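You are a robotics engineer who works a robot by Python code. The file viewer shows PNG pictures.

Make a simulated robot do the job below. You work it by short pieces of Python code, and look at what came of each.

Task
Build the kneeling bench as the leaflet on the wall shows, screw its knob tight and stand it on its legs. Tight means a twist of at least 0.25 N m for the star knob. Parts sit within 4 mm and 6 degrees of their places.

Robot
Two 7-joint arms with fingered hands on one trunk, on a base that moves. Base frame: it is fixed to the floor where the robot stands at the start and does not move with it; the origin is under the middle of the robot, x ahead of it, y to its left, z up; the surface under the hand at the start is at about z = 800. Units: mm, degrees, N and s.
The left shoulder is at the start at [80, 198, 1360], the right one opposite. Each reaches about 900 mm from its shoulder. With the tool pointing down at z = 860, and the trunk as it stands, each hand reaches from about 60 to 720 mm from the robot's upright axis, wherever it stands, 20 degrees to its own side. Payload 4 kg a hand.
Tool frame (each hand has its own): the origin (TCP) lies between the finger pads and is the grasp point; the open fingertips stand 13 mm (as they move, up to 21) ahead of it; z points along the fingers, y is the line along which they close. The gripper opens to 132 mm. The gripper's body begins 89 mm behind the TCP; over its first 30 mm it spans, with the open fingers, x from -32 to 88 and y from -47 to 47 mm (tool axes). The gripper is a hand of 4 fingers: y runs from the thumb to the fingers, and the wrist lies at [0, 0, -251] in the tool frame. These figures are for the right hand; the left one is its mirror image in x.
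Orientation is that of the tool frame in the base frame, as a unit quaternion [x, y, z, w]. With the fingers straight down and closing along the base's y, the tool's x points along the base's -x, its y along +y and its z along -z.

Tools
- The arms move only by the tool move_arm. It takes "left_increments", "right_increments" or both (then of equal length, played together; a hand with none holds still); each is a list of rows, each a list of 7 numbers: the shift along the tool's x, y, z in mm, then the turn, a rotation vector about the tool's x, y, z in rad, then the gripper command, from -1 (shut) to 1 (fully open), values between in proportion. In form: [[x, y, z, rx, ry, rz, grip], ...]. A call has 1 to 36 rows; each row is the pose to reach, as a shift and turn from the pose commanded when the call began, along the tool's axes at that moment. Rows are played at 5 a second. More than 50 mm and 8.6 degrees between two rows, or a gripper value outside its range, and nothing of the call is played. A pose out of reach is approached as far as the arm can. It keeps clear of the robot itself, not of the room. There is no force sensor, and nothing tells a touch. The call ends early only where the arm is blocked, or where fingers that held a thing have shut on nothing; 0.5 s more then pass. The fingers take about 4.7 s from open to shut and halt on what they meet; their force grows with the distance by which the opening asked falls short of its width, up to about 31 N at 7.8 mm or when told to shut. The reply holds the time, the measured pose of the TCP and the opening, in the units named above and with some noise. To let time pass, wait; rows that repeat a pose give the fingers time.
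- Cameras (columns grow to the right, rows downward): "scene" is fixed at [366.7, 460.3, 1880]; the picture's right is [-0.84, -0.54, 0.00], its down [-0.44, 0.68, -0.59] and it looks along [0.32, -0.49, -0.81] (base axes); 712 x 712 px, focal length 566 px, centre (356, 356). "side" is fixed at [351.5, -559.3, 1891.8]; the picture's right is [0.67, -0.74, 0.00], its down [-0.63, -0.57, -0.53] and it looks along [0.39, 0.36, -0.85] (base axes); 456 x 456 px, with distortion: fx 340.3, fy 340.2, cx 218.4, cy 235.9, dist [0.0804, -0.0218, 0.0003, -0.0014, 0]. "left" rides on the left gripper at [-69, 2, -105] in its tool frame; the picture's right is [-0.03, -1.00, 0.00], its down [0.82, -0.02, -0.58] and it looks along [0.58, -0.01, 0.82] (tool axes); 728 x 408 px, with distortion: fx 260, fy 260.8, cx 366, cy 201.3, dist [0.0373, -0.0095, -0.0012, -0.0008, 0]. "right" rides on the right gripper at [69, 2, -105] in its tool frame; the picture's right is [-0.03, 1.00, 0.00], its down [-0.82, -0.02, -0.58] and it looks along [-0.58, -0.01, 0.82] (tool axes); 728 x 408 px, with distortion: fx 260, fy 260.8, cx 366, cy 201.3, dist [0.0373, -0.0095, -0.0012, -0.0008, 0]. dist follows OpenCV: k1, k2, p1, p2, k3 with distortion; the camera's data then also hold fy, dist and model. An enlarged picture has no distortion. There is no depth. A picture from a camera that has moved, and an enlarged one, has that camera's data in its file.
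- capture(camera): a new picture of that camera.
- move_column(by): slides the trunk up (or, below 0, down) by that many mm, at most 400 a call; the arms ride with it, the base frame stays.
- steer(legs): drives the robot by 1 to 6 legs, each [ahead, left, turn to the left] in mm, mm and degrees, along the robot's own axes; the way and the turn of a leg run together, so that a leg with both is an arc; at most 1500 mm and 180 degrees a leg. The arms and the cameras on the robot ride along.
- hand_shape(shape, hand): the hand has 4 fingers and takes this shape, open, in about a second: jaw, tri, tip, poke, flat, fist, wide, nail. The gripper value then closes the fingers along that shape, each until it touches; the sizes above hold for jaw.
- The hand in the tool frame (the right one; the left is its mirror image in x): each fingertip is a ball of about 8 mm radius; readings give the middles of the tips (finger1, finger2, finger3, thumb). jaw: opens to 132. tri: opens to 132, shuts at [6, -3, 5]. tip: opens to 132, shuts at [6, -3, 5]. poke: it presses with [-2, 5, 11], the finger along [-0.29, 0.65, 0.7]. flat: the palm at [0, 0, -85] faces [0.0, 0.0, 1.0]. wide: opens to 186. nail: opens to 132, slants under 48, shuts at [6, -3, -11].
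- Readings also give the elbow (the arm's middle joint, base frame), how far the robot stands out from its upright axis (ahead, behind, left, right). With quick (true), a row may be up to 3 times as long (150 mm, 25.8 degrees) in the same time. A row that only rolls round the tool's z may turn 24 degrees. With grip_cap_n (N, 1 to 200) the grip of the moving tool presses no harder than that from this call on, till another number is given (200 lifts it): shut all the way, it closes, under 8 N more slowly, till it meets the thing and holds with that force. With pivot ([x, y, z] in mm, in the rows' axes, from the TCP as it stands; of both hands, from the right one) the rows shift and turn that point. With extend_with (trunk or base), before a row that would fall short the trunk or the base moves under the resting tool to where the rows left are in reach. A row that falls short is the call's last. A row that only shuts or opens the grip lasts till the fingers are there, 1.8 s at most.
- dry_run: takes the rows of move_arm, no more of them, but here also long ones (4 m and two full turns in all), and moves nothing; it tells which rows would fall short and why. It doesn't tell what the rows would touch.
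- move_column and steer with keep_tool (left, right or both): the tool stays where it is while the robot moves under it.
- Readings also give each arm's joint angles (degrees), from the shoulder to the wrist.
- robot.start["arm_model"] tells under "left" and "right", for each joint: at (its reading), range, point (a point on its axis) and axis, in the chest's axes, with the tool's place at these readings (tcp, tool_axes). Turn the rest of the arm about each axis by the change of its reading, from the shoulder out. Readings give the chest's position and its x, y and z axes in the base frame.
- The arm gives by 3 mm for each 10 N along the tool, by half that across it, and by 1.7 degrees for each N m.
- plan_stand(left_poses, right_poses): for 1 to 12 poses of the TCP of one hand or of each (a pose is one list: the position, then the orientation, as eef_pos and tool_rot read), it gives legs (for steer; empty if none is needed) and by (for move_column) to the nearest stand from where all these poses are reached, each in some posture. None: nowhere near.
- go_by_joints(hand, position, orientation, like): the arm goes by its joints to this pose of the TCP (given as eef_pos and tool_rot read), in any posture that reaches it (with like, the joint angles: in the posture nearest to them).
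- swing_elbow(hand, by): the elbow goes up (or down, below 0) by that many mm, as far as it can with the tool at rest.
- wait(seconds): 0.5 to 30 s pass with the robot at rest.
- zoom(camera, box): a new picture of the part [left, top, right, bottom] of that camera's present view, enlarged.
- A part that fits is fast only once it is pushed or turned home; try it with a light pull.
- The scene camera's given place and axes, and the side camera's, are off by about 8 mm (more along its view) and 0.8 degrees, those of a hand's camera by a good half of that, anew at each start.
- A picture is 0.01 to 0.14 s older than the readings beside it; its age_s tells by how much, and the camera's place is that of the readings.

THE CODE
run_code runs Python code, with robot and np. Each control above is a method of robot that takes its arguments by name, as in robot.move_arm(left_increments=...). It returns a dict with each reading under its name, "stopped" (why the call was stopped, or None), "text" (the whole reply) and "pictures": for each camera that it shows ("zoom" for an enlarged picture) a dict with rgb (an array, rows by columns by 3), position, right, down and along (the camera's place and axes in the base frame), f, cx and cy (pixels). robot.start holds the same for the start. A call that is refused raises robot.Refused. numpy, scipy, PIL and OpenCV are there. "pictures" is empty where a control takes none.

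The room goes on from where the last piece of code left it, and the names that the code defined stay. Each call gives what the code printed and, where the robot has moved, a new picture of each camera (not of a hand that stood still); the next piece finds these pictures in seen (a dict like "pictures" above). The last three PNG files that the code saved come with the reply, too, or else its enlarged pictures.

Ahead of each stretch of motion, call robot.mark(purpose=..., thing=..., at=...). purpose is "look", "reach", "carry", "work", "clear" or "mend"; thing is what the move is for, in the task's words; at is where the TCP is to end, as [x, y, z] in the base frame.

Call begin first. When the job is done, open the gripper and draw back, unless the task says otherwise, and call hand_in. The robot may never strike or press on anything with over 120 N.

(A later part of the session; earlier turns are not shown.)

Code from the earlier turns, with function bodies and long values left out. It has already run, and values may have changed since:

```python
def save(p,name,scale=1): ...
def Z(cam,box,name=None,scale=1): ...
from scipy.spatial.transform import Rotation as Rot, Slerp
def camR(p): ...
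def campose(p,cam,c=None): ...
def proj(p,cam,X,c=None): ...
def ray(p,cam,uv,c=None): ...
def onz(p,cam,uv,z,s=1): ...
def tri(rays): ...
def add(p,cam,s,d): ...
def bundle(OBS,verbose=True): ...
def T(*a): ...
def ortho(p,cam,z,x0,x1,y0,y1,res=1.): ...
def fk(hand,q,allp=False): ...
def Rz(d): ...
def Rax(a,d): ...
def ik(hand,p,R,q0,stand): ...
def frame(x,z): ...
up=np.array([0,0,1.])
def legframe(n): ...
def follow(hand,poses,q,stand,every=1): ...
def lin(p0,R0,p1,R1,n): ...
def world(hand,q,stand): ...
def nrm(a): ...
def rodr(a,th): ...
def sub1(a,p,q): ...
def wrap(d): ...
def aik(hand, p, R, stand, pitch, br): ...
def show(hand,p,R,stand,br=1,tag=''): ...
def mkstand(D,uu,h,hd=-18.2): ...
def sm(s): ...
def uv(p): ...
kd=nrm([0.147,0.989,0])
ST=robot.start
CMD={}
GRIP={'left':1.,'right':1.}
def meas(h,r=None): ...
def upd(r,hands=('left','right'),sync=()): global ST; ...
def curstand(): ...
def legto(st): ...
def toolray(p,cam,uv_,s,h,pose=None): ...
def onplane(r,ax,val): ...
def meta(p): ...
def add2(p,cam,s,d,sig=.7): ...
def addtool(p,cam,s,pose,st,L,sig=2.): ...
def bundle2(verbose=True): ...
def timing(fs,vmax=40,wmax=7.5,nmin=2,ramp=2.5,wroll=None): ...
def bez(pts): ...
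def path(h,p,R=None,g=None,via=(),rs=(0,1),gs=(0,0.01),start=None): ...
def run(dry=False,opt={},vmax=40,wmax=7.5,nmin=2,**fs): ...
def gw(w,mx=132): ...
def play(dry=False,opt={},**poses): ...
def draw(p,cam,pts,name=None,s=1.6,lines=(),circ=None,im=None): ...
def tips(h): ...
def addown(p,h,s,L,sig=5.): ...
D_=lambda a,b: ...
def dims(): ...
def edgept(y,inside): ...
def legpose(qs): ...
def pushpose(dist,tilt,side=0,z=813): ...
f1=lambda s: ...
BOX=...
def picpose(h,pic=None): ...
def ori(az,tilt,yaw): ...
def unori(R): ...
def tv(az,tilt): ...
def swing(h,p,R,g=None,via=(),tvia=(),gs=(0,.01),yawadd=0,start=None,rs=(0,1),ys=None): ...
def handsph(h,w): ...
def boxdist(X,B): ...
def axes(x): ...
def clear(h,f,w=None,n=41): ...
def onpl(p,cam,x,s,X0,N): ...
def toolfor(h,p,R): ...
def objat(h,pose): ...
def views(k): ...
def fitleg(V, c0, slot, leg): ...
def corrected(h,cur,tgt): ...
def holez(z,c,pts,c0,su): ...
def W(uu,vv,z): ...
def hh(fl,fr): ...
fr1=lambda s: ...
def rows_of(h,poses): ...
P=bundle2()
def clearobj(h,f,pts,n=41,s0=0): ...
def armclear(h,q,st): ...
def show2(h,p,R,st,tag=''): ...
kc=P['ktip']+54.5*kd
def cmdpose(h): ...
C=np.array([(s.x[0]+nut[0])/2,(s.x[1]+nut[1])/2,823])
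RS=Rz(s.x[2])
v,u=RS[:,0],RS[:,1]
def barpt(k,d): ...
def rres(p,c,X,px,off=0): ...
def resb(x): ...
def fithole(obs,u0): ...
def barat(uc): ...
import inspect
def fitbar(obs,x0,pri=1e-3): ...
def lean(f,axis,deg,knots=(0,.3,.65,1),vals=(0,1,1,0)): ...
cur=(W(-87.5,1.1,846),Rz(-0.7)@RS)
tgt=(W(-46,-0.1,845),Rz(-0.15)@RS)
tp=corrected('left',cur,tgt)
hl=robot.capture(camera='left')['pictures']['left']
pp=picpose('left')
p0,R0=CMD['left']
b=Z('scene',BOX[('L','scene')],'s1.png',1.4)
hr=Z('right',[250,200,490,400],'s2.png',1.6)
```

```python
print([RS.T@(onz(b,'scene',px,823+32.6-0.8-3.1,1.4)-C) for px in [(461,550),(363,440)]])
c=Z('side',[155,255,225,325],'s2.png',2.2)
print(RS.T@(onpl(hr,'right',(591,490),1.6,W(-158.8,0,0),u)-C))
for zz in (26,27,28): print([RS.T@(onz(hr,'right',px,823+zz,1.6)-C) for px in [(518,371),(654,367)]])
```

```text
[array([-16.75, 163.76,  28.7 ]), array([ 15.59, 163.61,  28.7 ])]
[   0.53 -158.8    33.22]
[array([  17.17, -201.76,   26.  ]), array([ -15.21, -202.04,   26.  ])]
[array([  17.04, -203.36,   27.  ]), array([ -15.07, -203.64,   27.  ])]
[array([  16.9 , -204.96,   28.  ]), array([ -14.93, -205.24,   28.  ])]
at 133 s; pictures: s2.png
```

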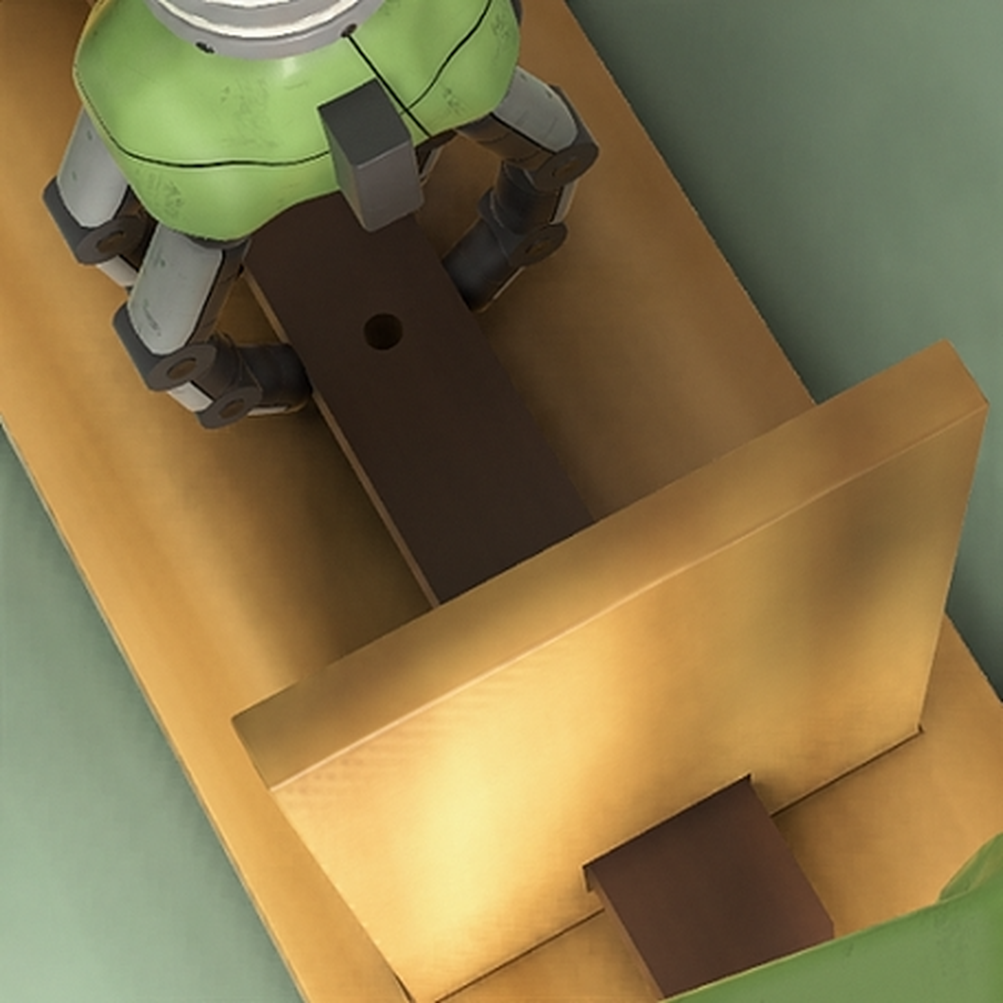

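```python
print(RS.T@(onz(c,'side',(383,331),853,2.2)-C),[RS.T@(onz(c,'side',px,854,2.2)-C) for px in[(583,866),(749,774)]])
p0,R0=CMD['left']
r=run(vmax=6,left=path('left',p0+20.7*u-0.3*up))
b=Z('scene',BOX[('L','scene')],'s1.png',1.4)
c=Z('side',[155,255,225,325],'s2.png',2.2)
hr=Z('right',[250,200,490,400],'s3.png',1.6)
```

```text
[ -0.33 -20.4   30.  ] [array([ -21.35, -158.59,   31.  ]), array([  20.61, -158.67,   31.  ])]
t 134.5 stopped None base [222.1, -1.8, -18.2] chest [223.5, -2.8, 1317.9]
left [644.  -96.8 849.1] err [ 0.53 -1.77 -0.3 ] [0.12 0.23 0.09] w 35.0 q [-24.1, -11.3, 42.4, 79.3, 123.8, 143.0, -31.0] 
  tips [[-17.7, 25.2, 5.1], [17.9, 25.0, 5.1], [18.1, -24.6, 4.3], [-17.7, -24.4, 3.8]]
>> left joints allow a turn about the tool's z of: [150.0, -220.0]
at 135 s; pictures: scene, left, side, s1.png, s2.png, s3.png
```

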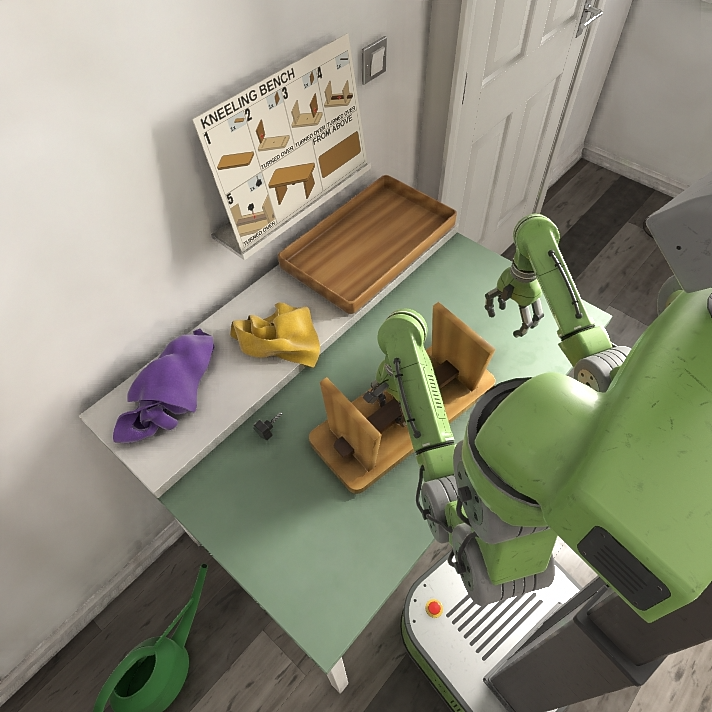

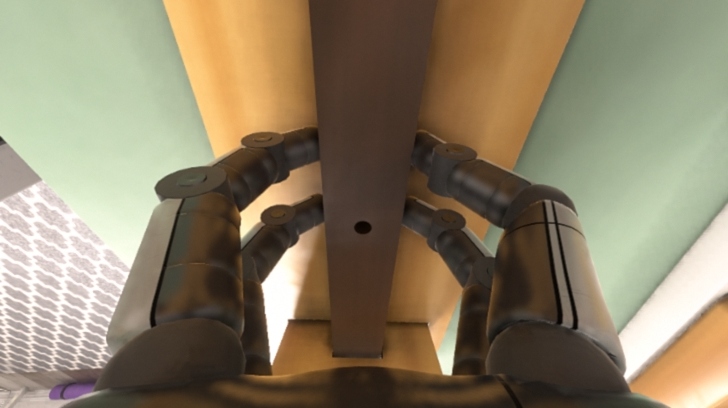

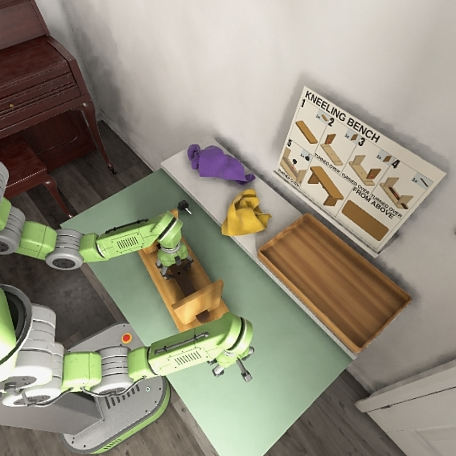

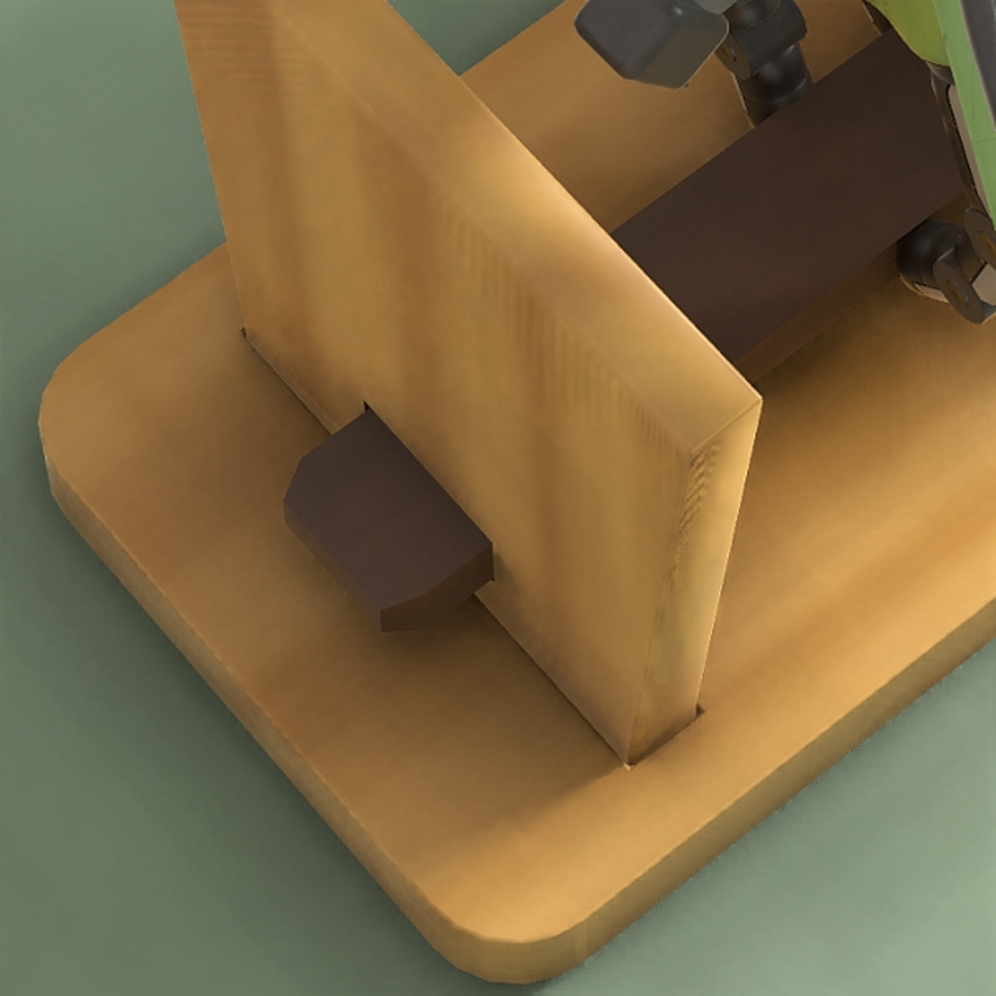

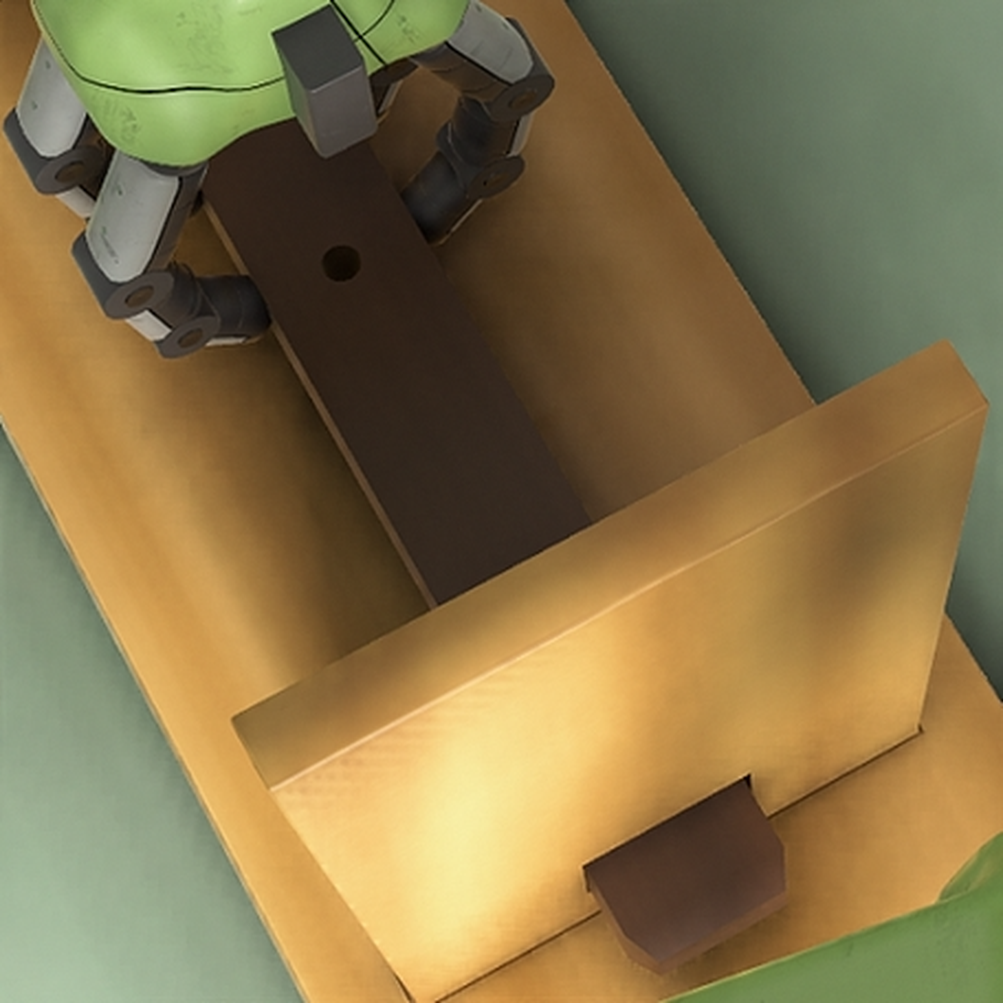

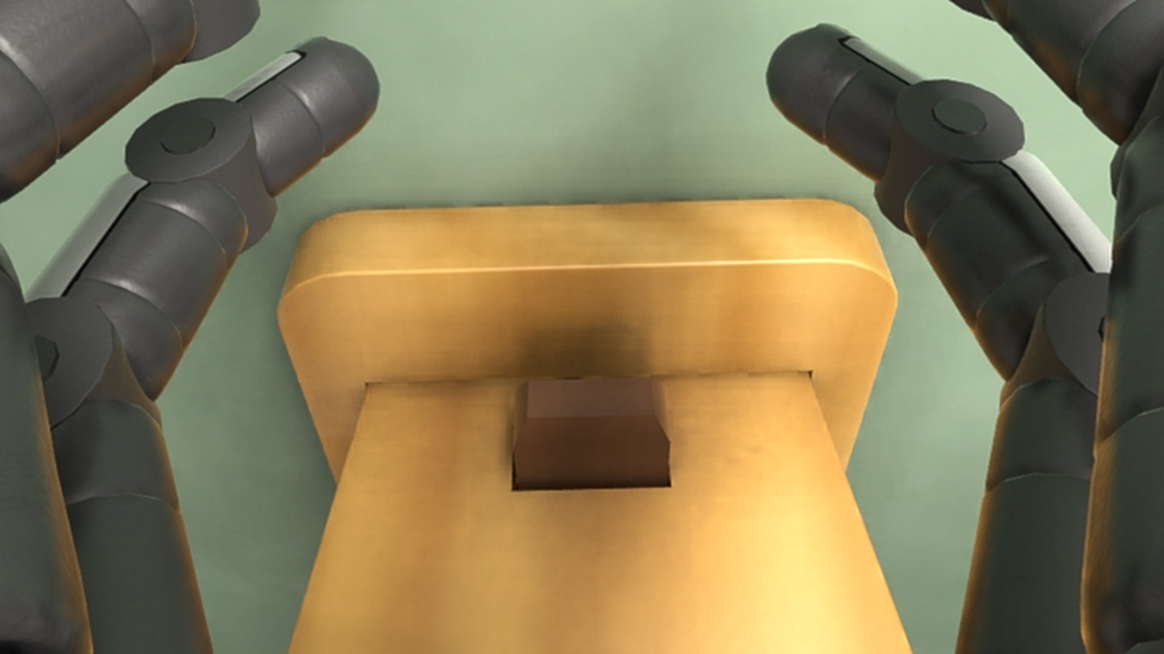

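```python
print('hole side',RS.T@(onz(c,'side',(341.5,263.5),852.5,2.2)-C))
print('tip scene',[RS.T@(onz(b,'scene',px,823+32.6-1.2-3.1,1.4)-C) for px in [(379,612),(283,502)]])
print('rear side',[RS.T@(onz(c,'side',px,852.5-3.1,2.2)-C) for px in [(659,961),(788,890)]])
sv=Z('scene',BOX[('R','scene')])
print('nut scene',RS.T@(onz(sv,'scene',(3,868),823,1.4)-C))
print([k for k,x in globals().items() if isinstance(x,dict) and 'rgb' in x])
k1=Z('scene',[240,395,300,455],'s1.png',1.4);k2=Z('side',[165,188,205,228],'s2.png',2.2)
```

```text
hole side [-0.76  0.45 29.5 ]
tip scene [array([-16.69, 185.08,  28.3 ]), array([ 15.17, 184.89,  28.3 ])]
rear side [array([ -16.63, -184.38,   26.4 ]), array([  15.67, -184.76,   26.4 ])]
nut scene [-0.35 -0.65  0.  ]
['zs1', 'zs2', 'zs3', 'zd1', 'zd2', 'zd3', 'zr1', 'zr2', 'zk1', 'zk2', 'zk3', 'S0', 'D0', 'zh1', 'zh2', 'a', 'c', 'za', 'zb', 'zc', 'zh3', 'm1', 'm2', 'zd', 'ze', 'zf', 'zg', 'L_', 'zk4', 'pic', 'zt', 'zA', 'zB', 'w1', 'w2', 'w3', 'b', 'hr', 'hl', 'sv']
at 135 s; pictures: s1.png, s2.png
```

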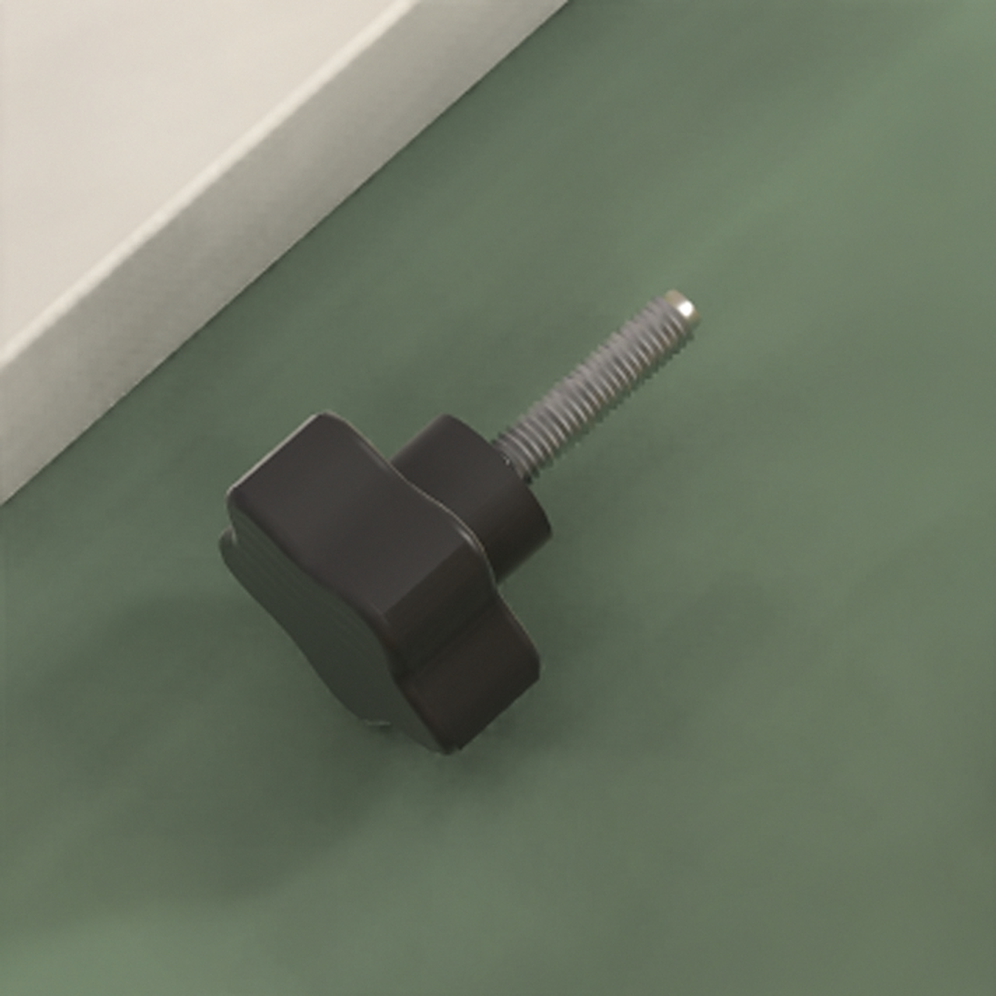

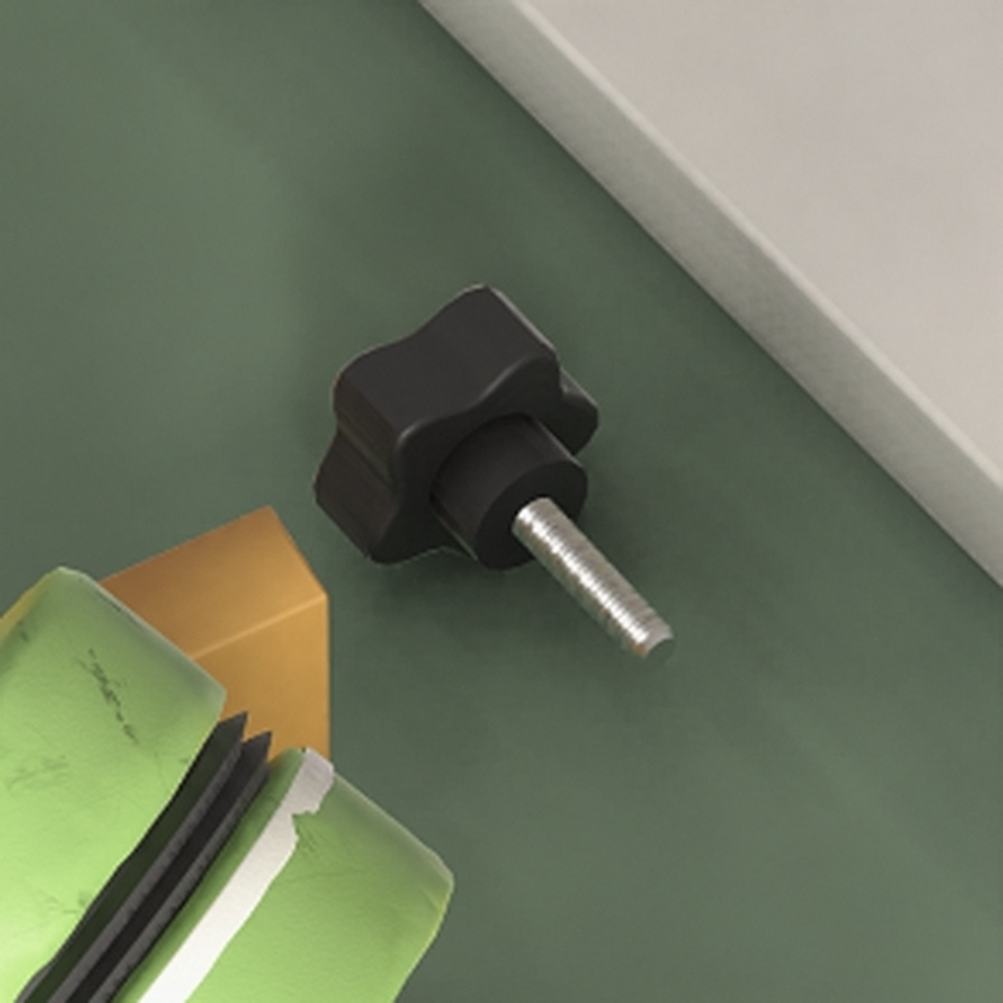

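```python
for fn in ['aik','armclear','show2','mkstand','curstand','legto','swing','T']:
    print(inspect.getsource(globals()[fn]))
pr={'tip':((681,310),(660,648)),'topo':((231,490),(482,286)),'topi':((325,412),(553,352)),'no':((385,613),(338,378)),'ni':((472,537),(403,440)),'lo':((455,750),(316,490)),'li':((540,672),(372,557))}
K={}
for k,(a1,a2) in pr.items():
    K[k]=T((k1,'scene',1.4,a1),(k2,'side',2.2,a2))
kn=np.cross(kd,up)
for k in K: print(k,K[k],np.array([kd,kn,up])@(K[k]-P['ktip']))
print(kc,uv(kc))
```

```text
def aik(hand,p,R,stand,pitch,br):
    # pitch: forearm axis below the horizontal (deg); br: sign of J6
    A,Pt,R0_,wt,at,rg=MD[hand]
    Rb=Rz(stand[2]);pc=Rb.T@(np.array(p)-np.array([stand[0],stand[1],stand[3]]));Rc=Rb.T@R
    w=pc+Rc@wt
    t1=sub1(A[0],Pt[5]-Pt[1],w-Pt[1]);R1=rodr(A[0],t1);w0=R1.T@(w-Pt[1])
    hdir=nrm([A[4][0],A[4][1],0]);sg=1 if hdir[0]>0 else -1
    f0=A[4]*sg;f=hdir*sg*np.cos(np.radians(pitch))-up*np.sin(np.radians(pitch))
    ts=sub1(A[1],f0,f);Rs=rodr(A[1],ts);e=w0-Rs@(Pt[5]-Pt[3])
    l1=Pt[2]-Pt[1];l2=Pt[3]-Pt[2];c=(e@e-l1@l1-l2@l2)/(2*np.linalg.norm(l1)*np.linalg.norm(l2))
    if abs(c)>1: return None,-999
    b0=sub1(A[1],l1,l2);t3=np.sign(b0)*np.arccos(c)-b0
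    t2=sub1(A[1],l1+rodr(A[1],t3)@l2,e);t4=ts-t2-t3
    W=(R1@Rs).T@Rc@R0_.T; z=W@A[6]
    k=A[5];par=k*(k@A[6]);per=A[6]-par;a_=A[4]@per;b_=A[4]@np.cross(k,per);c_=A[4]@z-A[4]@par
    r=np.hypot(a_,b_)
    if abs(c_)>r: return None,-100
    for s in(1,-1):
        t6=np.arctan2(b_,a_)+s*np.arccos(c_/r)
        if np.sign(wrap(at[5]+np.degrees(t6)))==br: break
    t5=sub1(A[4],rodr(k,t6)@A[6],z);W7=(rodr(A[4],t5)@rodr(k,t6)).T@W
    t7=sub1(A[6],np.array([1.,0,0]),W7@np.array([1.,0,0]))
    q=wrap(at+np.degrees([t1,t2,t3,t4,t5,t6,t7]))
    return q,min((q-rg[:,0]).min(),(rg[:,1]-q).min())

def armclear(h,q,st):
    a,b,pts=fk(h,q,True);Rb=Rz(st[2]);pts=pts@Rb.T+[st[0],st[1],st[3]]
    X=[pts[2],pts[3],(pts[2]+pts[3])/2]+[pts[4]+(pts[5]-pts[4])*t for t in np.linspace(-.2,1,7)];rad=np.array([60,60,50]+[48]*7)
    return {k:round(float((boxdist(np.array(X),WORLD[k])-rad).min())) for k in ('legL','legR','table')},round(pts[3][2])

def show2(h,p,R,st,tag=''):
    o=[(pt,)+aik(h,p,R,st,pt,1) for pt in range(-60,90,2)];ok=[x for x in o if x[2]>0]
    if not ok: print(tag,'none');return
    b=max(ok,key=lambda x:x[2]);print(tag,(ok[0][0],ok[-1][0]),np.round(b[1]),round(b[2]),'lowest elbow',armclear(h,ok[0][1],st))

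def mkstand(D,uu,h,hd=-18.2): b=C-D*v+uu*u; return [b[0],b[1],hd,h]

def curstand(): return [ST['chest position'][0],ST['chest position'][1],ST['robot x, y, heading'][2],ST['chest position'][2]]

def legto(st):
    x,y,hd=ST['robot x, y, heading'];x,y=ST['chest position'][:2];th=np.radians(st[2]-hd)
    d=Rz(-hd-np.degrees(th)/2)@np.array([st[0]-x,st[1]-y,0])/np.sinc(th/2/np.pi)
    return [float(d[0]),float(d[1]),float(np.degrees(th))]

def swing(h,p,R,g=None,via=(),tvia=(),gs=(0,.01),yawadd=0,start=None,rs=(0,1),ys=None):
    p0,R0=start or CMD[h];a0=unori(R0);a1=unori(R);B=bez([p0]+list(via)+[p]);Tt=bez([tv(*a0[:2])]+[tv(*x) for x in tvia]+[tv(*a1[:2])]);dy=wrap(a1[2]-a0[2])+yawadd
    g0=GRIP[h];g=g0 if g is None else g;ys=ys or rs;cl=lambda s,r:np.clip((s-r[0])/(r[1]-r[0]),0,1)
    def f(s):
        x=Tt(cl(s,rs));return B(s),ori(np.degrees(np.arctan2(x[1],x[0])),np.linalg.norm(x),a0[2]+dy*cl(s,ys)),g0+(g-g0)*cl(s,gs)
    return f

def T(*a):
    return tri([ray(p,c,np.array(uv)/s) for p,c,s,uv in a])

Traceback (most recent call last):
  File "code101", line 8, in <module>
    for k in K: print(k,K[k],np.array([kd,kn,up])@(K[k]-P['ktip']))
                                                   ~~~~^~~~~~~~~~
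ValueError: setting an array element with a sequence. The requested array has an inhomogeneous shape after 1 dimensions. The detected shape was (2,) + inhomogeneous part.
at 135 s; pictures: none, as the robot has not moved
```

```python
for k in K: print(k,K[k],np.array([kd,kn,up])@(K[k][0]-P['ktip']))
print(kc,uv(kc))
st=curstand()
RK=frame(-kd,-up);pk=kc+18*kd;pk[2]=821
show2('left',pk,RK,st,'grasp')
show2('left',W(150,170,915),RK,st,'pass')
for D in (428,480,530):
    s_=mkstand(D,-14,1318)
    for yaw in (-20,0,20):
        d=Rz(yaw)@v
        for tl in (30,60,90):
            R=Rax(np.cross(up,d),-tl)@frame(-d,-up)
            show2('left',W(0,0,930)-5*d,R,s_,f'D{D} yaw{yaw} tilt{tl}')
        show2('left',W(0,0,895)-5*d,R,s_,f'D{D} yaw{yaw} low')
print(ST['text'])
```

```text
tip (array([855.42,  39.48, 824.09]), [0.059789204831643065, 0.059789204831456944]) [0.37 0.1  0.26]
topo (array([878.34,  98.81, 843.2 ]), [0.5323018162881014, 0.5323018162881517]) [62.43 14.04 19.37]
topi (array([877.09,  82.58, 840.87]), [0.012043369389038935, 0.012043369388869239]) [46.19 15.19 17.05]
no (array([850.32, 102.24, 843.81]), [0.6431352725389449, 0.6431352725387979]) [ 61.7  -14.18  19.98]
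ni (array([849.03,  87.1 , 842.01]), [0.2661839431946056, 0.26618394319466226]) [ 46.53 -13.23  18.18]
lo (array([843.09, 104.3 , 818.83]), [0.38172981424028773, 0.38172981424057717]) [ 62.68 -21.63  -5.  ]
li (array([840.9 ,  89.24, 817.52]), [0.07541022076635631, 0.07541022076647126]) [ 47.45 -21.59  -6.31]
[863.29  93.04 823.83] [272. 152.]
grasp (-10, 8) [ 13.  25.  13.  62. 136. 124. -46.] 28 lowest elbow ({'legL': 45, 'legR': 320, 'table': 181}, 1055)
pass (-24, -2) [ -3.  16.  53.  36. 132. 131. -35.] 32 lowest elbow ({'legL': 34, 'legR': 266, 'table': 215}, 1075)
D428 yaw-20 tilt30 (-40, -14) [ -31.  -26.   35.  115.  136.  116. -119.] 28 lowest elbow ({'legL': 108, 'legR': 203, 'table': 140}, 979)
D428 yaw-20 tilt60 (-16, -4) [-37. -45.  28. 119. 144.  53. -79.] 20 lowest elbow ({'legL': 112, 'legR': 214, 'table': 178}, 1006)
D428 yaw-20 tilt90 (10, 22) [-41. -36.   5. 110.  60.  28.  18.] 30 lowest elbow ({'legL': 120, 'legR': 230, 'table': 82}, 1019)
D428 yaw-20 low (16, 32) [-41. -34.   6. 102.  48.  31.  30.] 32 lowest elbow ({'legL': 120, 'legR': 230, 'table': 47}, 1014)
D428 yaw0 tilt30 (-38, -14) [-40. -27.  43. 106. 120. 121. -98.] 39 lowest elbow ({'legL': 123, 'legR': 174, 'table': 145}, 988)
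D428 yaw0 tilt60 (-18, 0) [-55. -33.  24. 115. 107.  84. -57.] 32 lowest elbow ({'legL': 157, 'legR': 164, 'table': 157}, 996)
D428 yaw0 tilt90 (6, 30) [-63. -27.   8. 103.  66.  75. -14.] 34 lowest elbow ({'legL': 171, 'legR': 176, 'table': 86}, 998)
D428 yaw0 low (12, 38) [-63. -32.  22.  86.  62.  76.  -6.] 34 lowest elbow ({'legL': 171, 'legR': 176, 'table': 53}, 994)
D428 yaw20 tilt30 (-38, -14) [-45. -27.  55.  91. 106. 129. -81.] 35 lowest elbow ({'legL': 125, 'legR': 146, 'table': 138}, 988)
D428 yaw20 tilt60 (-20, 4) [-61. -20.  25. 103.  84. 113. -56.] 44 lowest elbow ({'legL': 168, 'legR': 112, 'table': 138}, 985)
D428 yaw20 tilt90 (4, 32) [-68. -15.  14.  87.  56. 108. -30.] 39 lowest elbow ({'legL': 184, 'legR': 120, 'table': 86}, 988)
D428 yaw20 low (10, 34) [-68. -18.  23.  73.  55. 108. -22.] 39 lowest elbow ({'legL': 184, 'legR': 120, 'table': 52}, 984)
D480 yaw-20 tilt30 (-38, -14) [ -26.  -11.   24.  113.  137.  118. -125.] 27 lowest elbow ({'legL': 117, 'legR': 203, 'table': 154}, 988)
D480 yaw-20 tilt60 (-18, -2) [-29. -26.  10. 124. 154.  57. -93.] 10 lowest elbow ({'legL': 112, 'legR': 214, 'table': 179}, 996)
D480 yaw-20 tilt90 (8, 26) [-30. -34.  16. 100.  51.  16.  32.] 32 lowest elbow ({'legL': 120, 'legR': 230, 'table': 82}, 1008)
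D480 yaw-20 low (14, 38) [-30. -32.  14.  93.  34.  21.  47.] 34 lowest elbow ({'legL': 120, 'legR': 230, 'table': 47}, 1004)
D480 yaw0 tilt30 (-38, -14) [ -34.  -13.   31.  105.  122.  121. -104.] 42 lowest elbow ({'legL': 131, 'legR': 174, 'table': 153}, 988)
D480 yaw0 tilt60 (-20, 4) [-45. -31.  31. 106. 115.  75. -61.] 35 lowest elbow ({'legL': 163, 'legR': 164, 'table': 168}, 985)
D480 yaw0 tilt90 (4, 30) [-51. -28.  19.  93.  69.  61.  -9.] 38 lowest elbow ({'legL': 176, 'legR': 176, 'table': 86}, 987)
D480 yaw0 low (12, 38) [-51. -24.  16.  87.  64.  62.  -2.] 42 lowest elbow ({'legL': 176, 'legR': 176, 'table': 53}, 994)
D480 yaw20 tilt30 (-36, -12) [-39. -17.  50.  85. 110. 125. -83.] 39 lowest elbow ({'legL': 140, 'legR': 147, 'table': 155}, 998)
D480 yaw20 tilt60 (-20, 4) [-53. -15.  24.  99.  91. 103. -56.] 48 lowest elbow ({'legL': 186, 'legR': 112, 'table': 153}, 985)
D480 yaw20 tilt90 (4, 30) [-59. -17.  27.  75.  60.  96. -23.] 48 lowest elbow ({'legL': 205, 'legR': 120, 'table': 86}, 988)
D480 yaw20 low (10, 34) [-59. -17.  32.  62.  59.  96. -15.] 48 lowest elbow ({'legL': 205, 'legR': 120, 'table': 52}, 984)
D530 yaw-20 tilt30 (-36, -12) [ -22.    3.   12.  111.  139.  118. -128.] 25 lowest elbow ({'legL': 122, 'legR': 203, 'table': 164}, 998)
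D530 yaw-20 tilt60 (-20, -4) [ -23.  -16.    7.  119.  160.   59. -101.] 4 lowest elbow ({'legL': 112, 'legR': 214, 'table': 177}, 985)
D530 yaw-20 tilt90 (4, 30) [-24. -28.  18.  94.  35.   9.  51.] 38 lowest elbow ({'legL': 120, 'legR': 230, 'table': 82}, 987)
D530 yaw-20 low (12, 38) [-24. -25.  15.  88.  17.  15.  66.] 41 lowest elbow ({'legL': 120, 'legR': 230, 'table': 47}, 994)
D530 yaw0 tilt30 (-36, -12) [ -29.   -0.   22.  103.  125.  120. -106.] 39 lowest elbow ({'legL': 140, 'legR': 174, 'table': 164}, 998)
D530 yaw0 tilt60 (-20, 4) [-38. -20.  24. 104. 122.  72. -67.] 42 lowest elbow ({'legL': 164, 'legR': 164, 'table': 177}, 985)
D530 yaw0 tilt90 (4, 30) [-43. -25.  25.  84.  70.  51.  -5.] 41 lowest elbow ({'legL': 176, 'legR': 176, 'table': 86}, 987)
D530 yaw0 low (10, 36) [-43. -21.  21.  78.  64.  52.   3.] 45 lowest elbow ({'legL': 176, 'legR': 176, 'table': 53}, 984)
D530 yaw20 tilt30 (-34, -10) [-34.  -9.  49.  76. 115. 120. -83.] 44 lowest elbow ({'legL': 153, 'legR': 147, 'table': 168}, 1007)
D530 yaw20 tilt60 (-20, 4) [-47. -13.  31.  88.  97.  95. -54.] 53 lowest elbow ({'legL': 197, 'legR': 112, 'table': 166}, 985)
D530 yaw20 tilt90 (4, 28) [-52. -15.  34.  63.  62.  86. -17.] 51 lowest elbow ({'legL': 217, 'legR': 120, 'table': 86}, 987)
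D530 yaw20 low (10, 32) [-52. -11.  28.  58.  60.  87. -11.] 54 lowest elbow ({'legL': 217, 'legR': 120, 'table': 52}, 984)
clock: 134.5
left_eef_pos: [644.0, -96.8, 849.1]
left_tool_rot: [-0.594, 0.804, 0.002, -0.001]
left_gripper_width: 35.0
left_shape: wide
left_fingertips: [[-17.7, 25.2, 5.1], [17.9, 25.0, 5.1], [18.1, -24.6, 4.3], [-17.7, -24.4, 3.8]]
left_joint angles: [-24.1, -11.3, 42.4, 79.3, 123.8, 143.0, -31.0]
left_elbow: [424.4, 104.5, 1029.5]
right_eef_pos: [539.7, -431.1, 870.0]
right_tool_rot: [-0.59, 0.807, 0.002, 0.0]
right_gripper_width: 59.7
right_shape: jaw
right_fingertips: [[17.6, 38.0, 5.0], [-17.8, 37.5, 4.6], [-17.6, -38.4, 5.7], [17.8, -37.3, 4.8]]
right_joint angles: [17.7, -13.5, 45.0, 82.4, 63.1, -151.3, -135.1]
right_elbow: [300.0, -259.4, 1030.9]
left joints allow a turn about the tool's z of: [150.0, -220.0]
trunk travel left (down, up): [-725.0, 115.0]
robot x, y, heading: [222.1, -1.8, -18.2]
stands out: [508.0, 275.0, 287.0, 405.0]
chest position: [223.5, -2.8, 1317.9]
chest axes: [[0.9499, -0.3125, -0.0019], [0.3125, 0.9499, 0.0006], [0.0016, -0.0012, 1.0]]
at 135 s; pictures: none, as the robot has not moved
```

```python
kc=K['tip'][0]+54.2*kd
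pk=kc+18*kd;pk[2]=837
p0,R0=CMD['left'];g=gw(62,186)
gsave=GRIP['left'];GRIP['left']=g
f=path('left',pk+50*up,RK,gw(64,186),via=[W(20,0,930),W(0,60,930),W(-10,240,930),W(130,190,925),pk+90*up])
clear('left',f)
for s in np.linspace(0,1,11): print(s,uv(f(s)[0]),round(f(s)[0][2]))
S=timing([f],35,6,2)
play(dry=True,left=[(p0,R0,g)]+[f(s) for s in S]);GRIP['left']=gsave
for s in np.linspace(0,1,6): show2('left',f(s)[0],f(s)[1],st)
zc=Z('scene',[225,295,335,405],'s1.png',1.4);zd=Z('side',[210,180,280,250],'s2.png',2.2)
```

```text
{'table': (35.9, 0.0, [-18.0, -39.0, 5.0]), 'seat': (13.4, 0.0, [-18.0, -39.0, 5.0]), 'legL': (17.4, 0.0, [-75.0, 0.0, -122.0])}
0.0 [26. -1.] 849
0.1 [21.  9.] 887
0.2 [16. 37.] 909
0.30000000000000004 [18. 77.] 920
0.4 [ 32. 117.] 925
0.5 [ 61. 150.] 927
0.6000000000000001 [106. 168.] 926
0.7000000000000001 [162. 172.] 922
0.8 [221. 165.] 916
0.9 [269. 154.] 906
1.0 [290. 149.] 887
rows [17] ['every row is in reach']
 (-26, -2) [-24. -22.  64.  62. 132. 131. -23.] 31 lowest elbow ({'legL': 41, 'legR': 156, 'table': 140}, 999)
 (-28, -10) [-23. -13.  69.  54. 124. 142. -30.] 22 lowest elbow ({'legL': 59, 'legR': 184, 'table': 188}, 1049)
 (-28, -4) [-17.   6.  64.  36. 130. 135. -28.] 29 lowest elbow ({'legL': 39, 'legR': 199, 'table': 205}, 1065)
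 (-26, -4) [ -8.  16.  55.  32. 132. 131. -33.] 30 lowest elbow ({'legL': 37, 'legR': 245, 'table': 215}, 1076)
 (-26, -4) [  5.  14.  55.  35. 132. 131. -44.] 32 lowest elbow ({'legL': 41, 'legR': 293, 'table': 206}, 1066)
 (-22, 0) [ 13.  14.  45.  45. 132. 131. -51.] 32 lowest elbow ({'legL': 56, 'legR': 321, 'table': 197}, 1057)
at 135 s; pictures: scene, side, s1.png, s2.png
```

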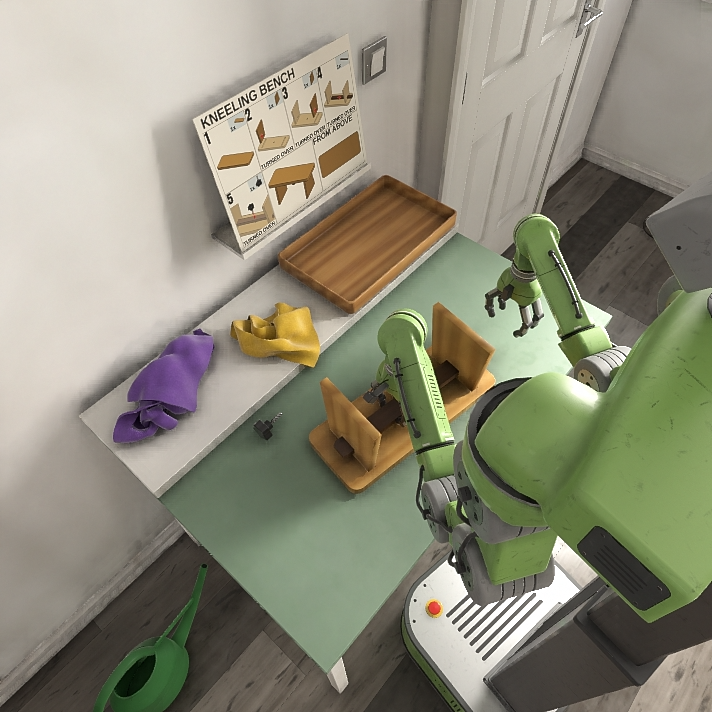

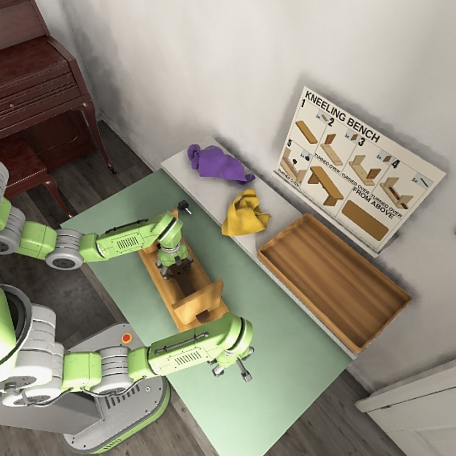

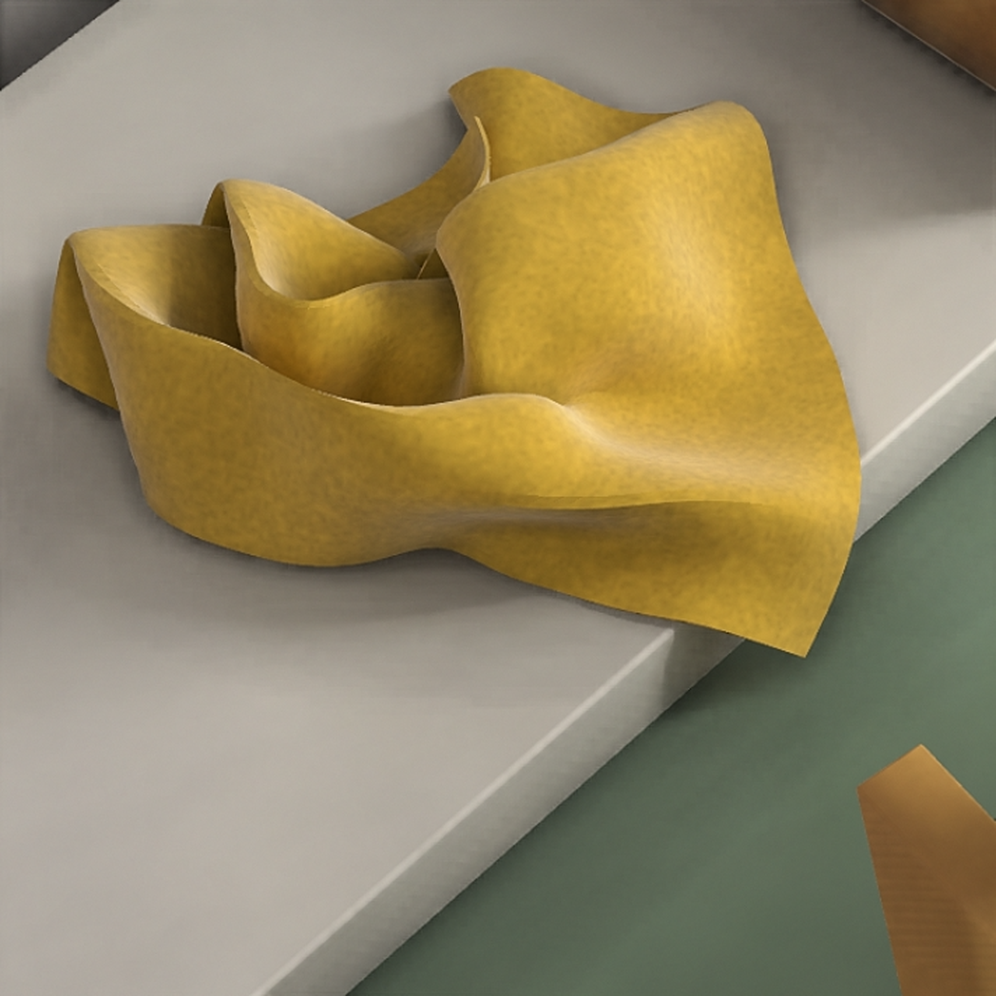

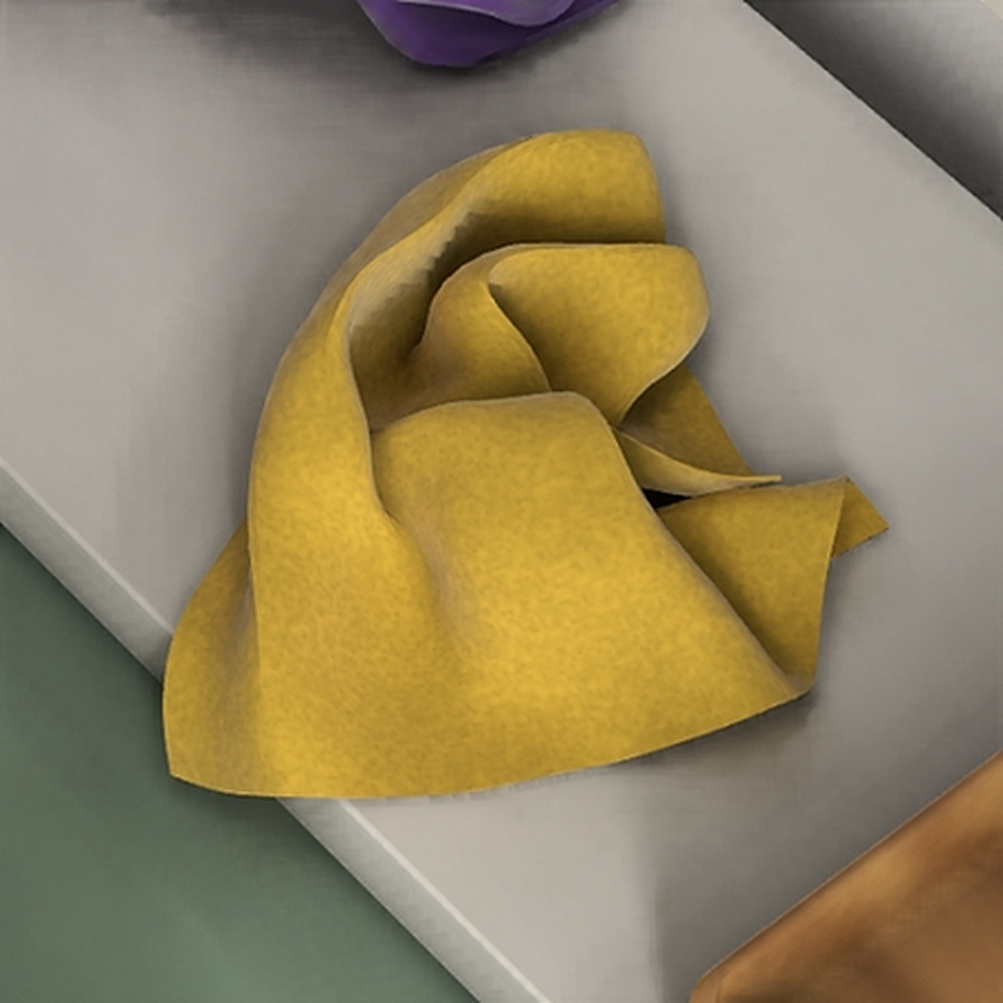

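```python
robot.mark(purpose='clear',thing='bar',at=[float(x) for x in p0])
r=play(left=[(p0,R0,g)])
robot.mark(purpose='reach',thing='star knob',at=[float(x) for x in pk])
r=play(left=[f(s) for s in S])
hl=robot.capture(camera='left')['pictures']['left'];save(hl,'s3.png',1.6)
b=Z('scene',[375,365,435,425],'s1.png',1.4)
c=Z('side',[155,255,225,325],'s2.png',2.2)
```

```text
t 135.9 stopped None base [222.0, -1.8, -18.2] chest [223.4, -2.8, 1318.0]
left [644.8 -97.4 849.3] err [ 1.33 -2.37 -0.1 ] [0.12 0.23 0.19] w 61.2 q [-24.1, -11.3, 42.4, 79.2, 123.7, 143.1, -31.0] 
  tips [[-17.1, 39.1, 4.5], [17.9, 38.7, 4.8], [18.8, -38.8, 4.8], [-18.0, -38.3, 4.8]]
>> left joints allow a turn about the tool's z of: [150.0, -220.0]
t 140.1 stopped None base [222.0, -1.8, -18.2] chest [224.6, -1.8, 1319.9]
left [866.9 110.  884.4] err [ 0.86 -0.89 -2.6 ] [-0.07  0.09  0.18] w 63.6 q [12.4, 16.9, 35.9, 53.7, 129.5, 135.3, -53.1] 
  tips [[-17.8, 40.0, 4.3], [18.0, 39.8, 5.2], [17.6, -40.3, 5.0], [-17.9, -40.3, 4.2]]
>> left joints allow a turn about the tool's z of: [130.0, -230.0]
at 140 s; pictures: scene, left, side, s3.png, s1.png, s2.png
```

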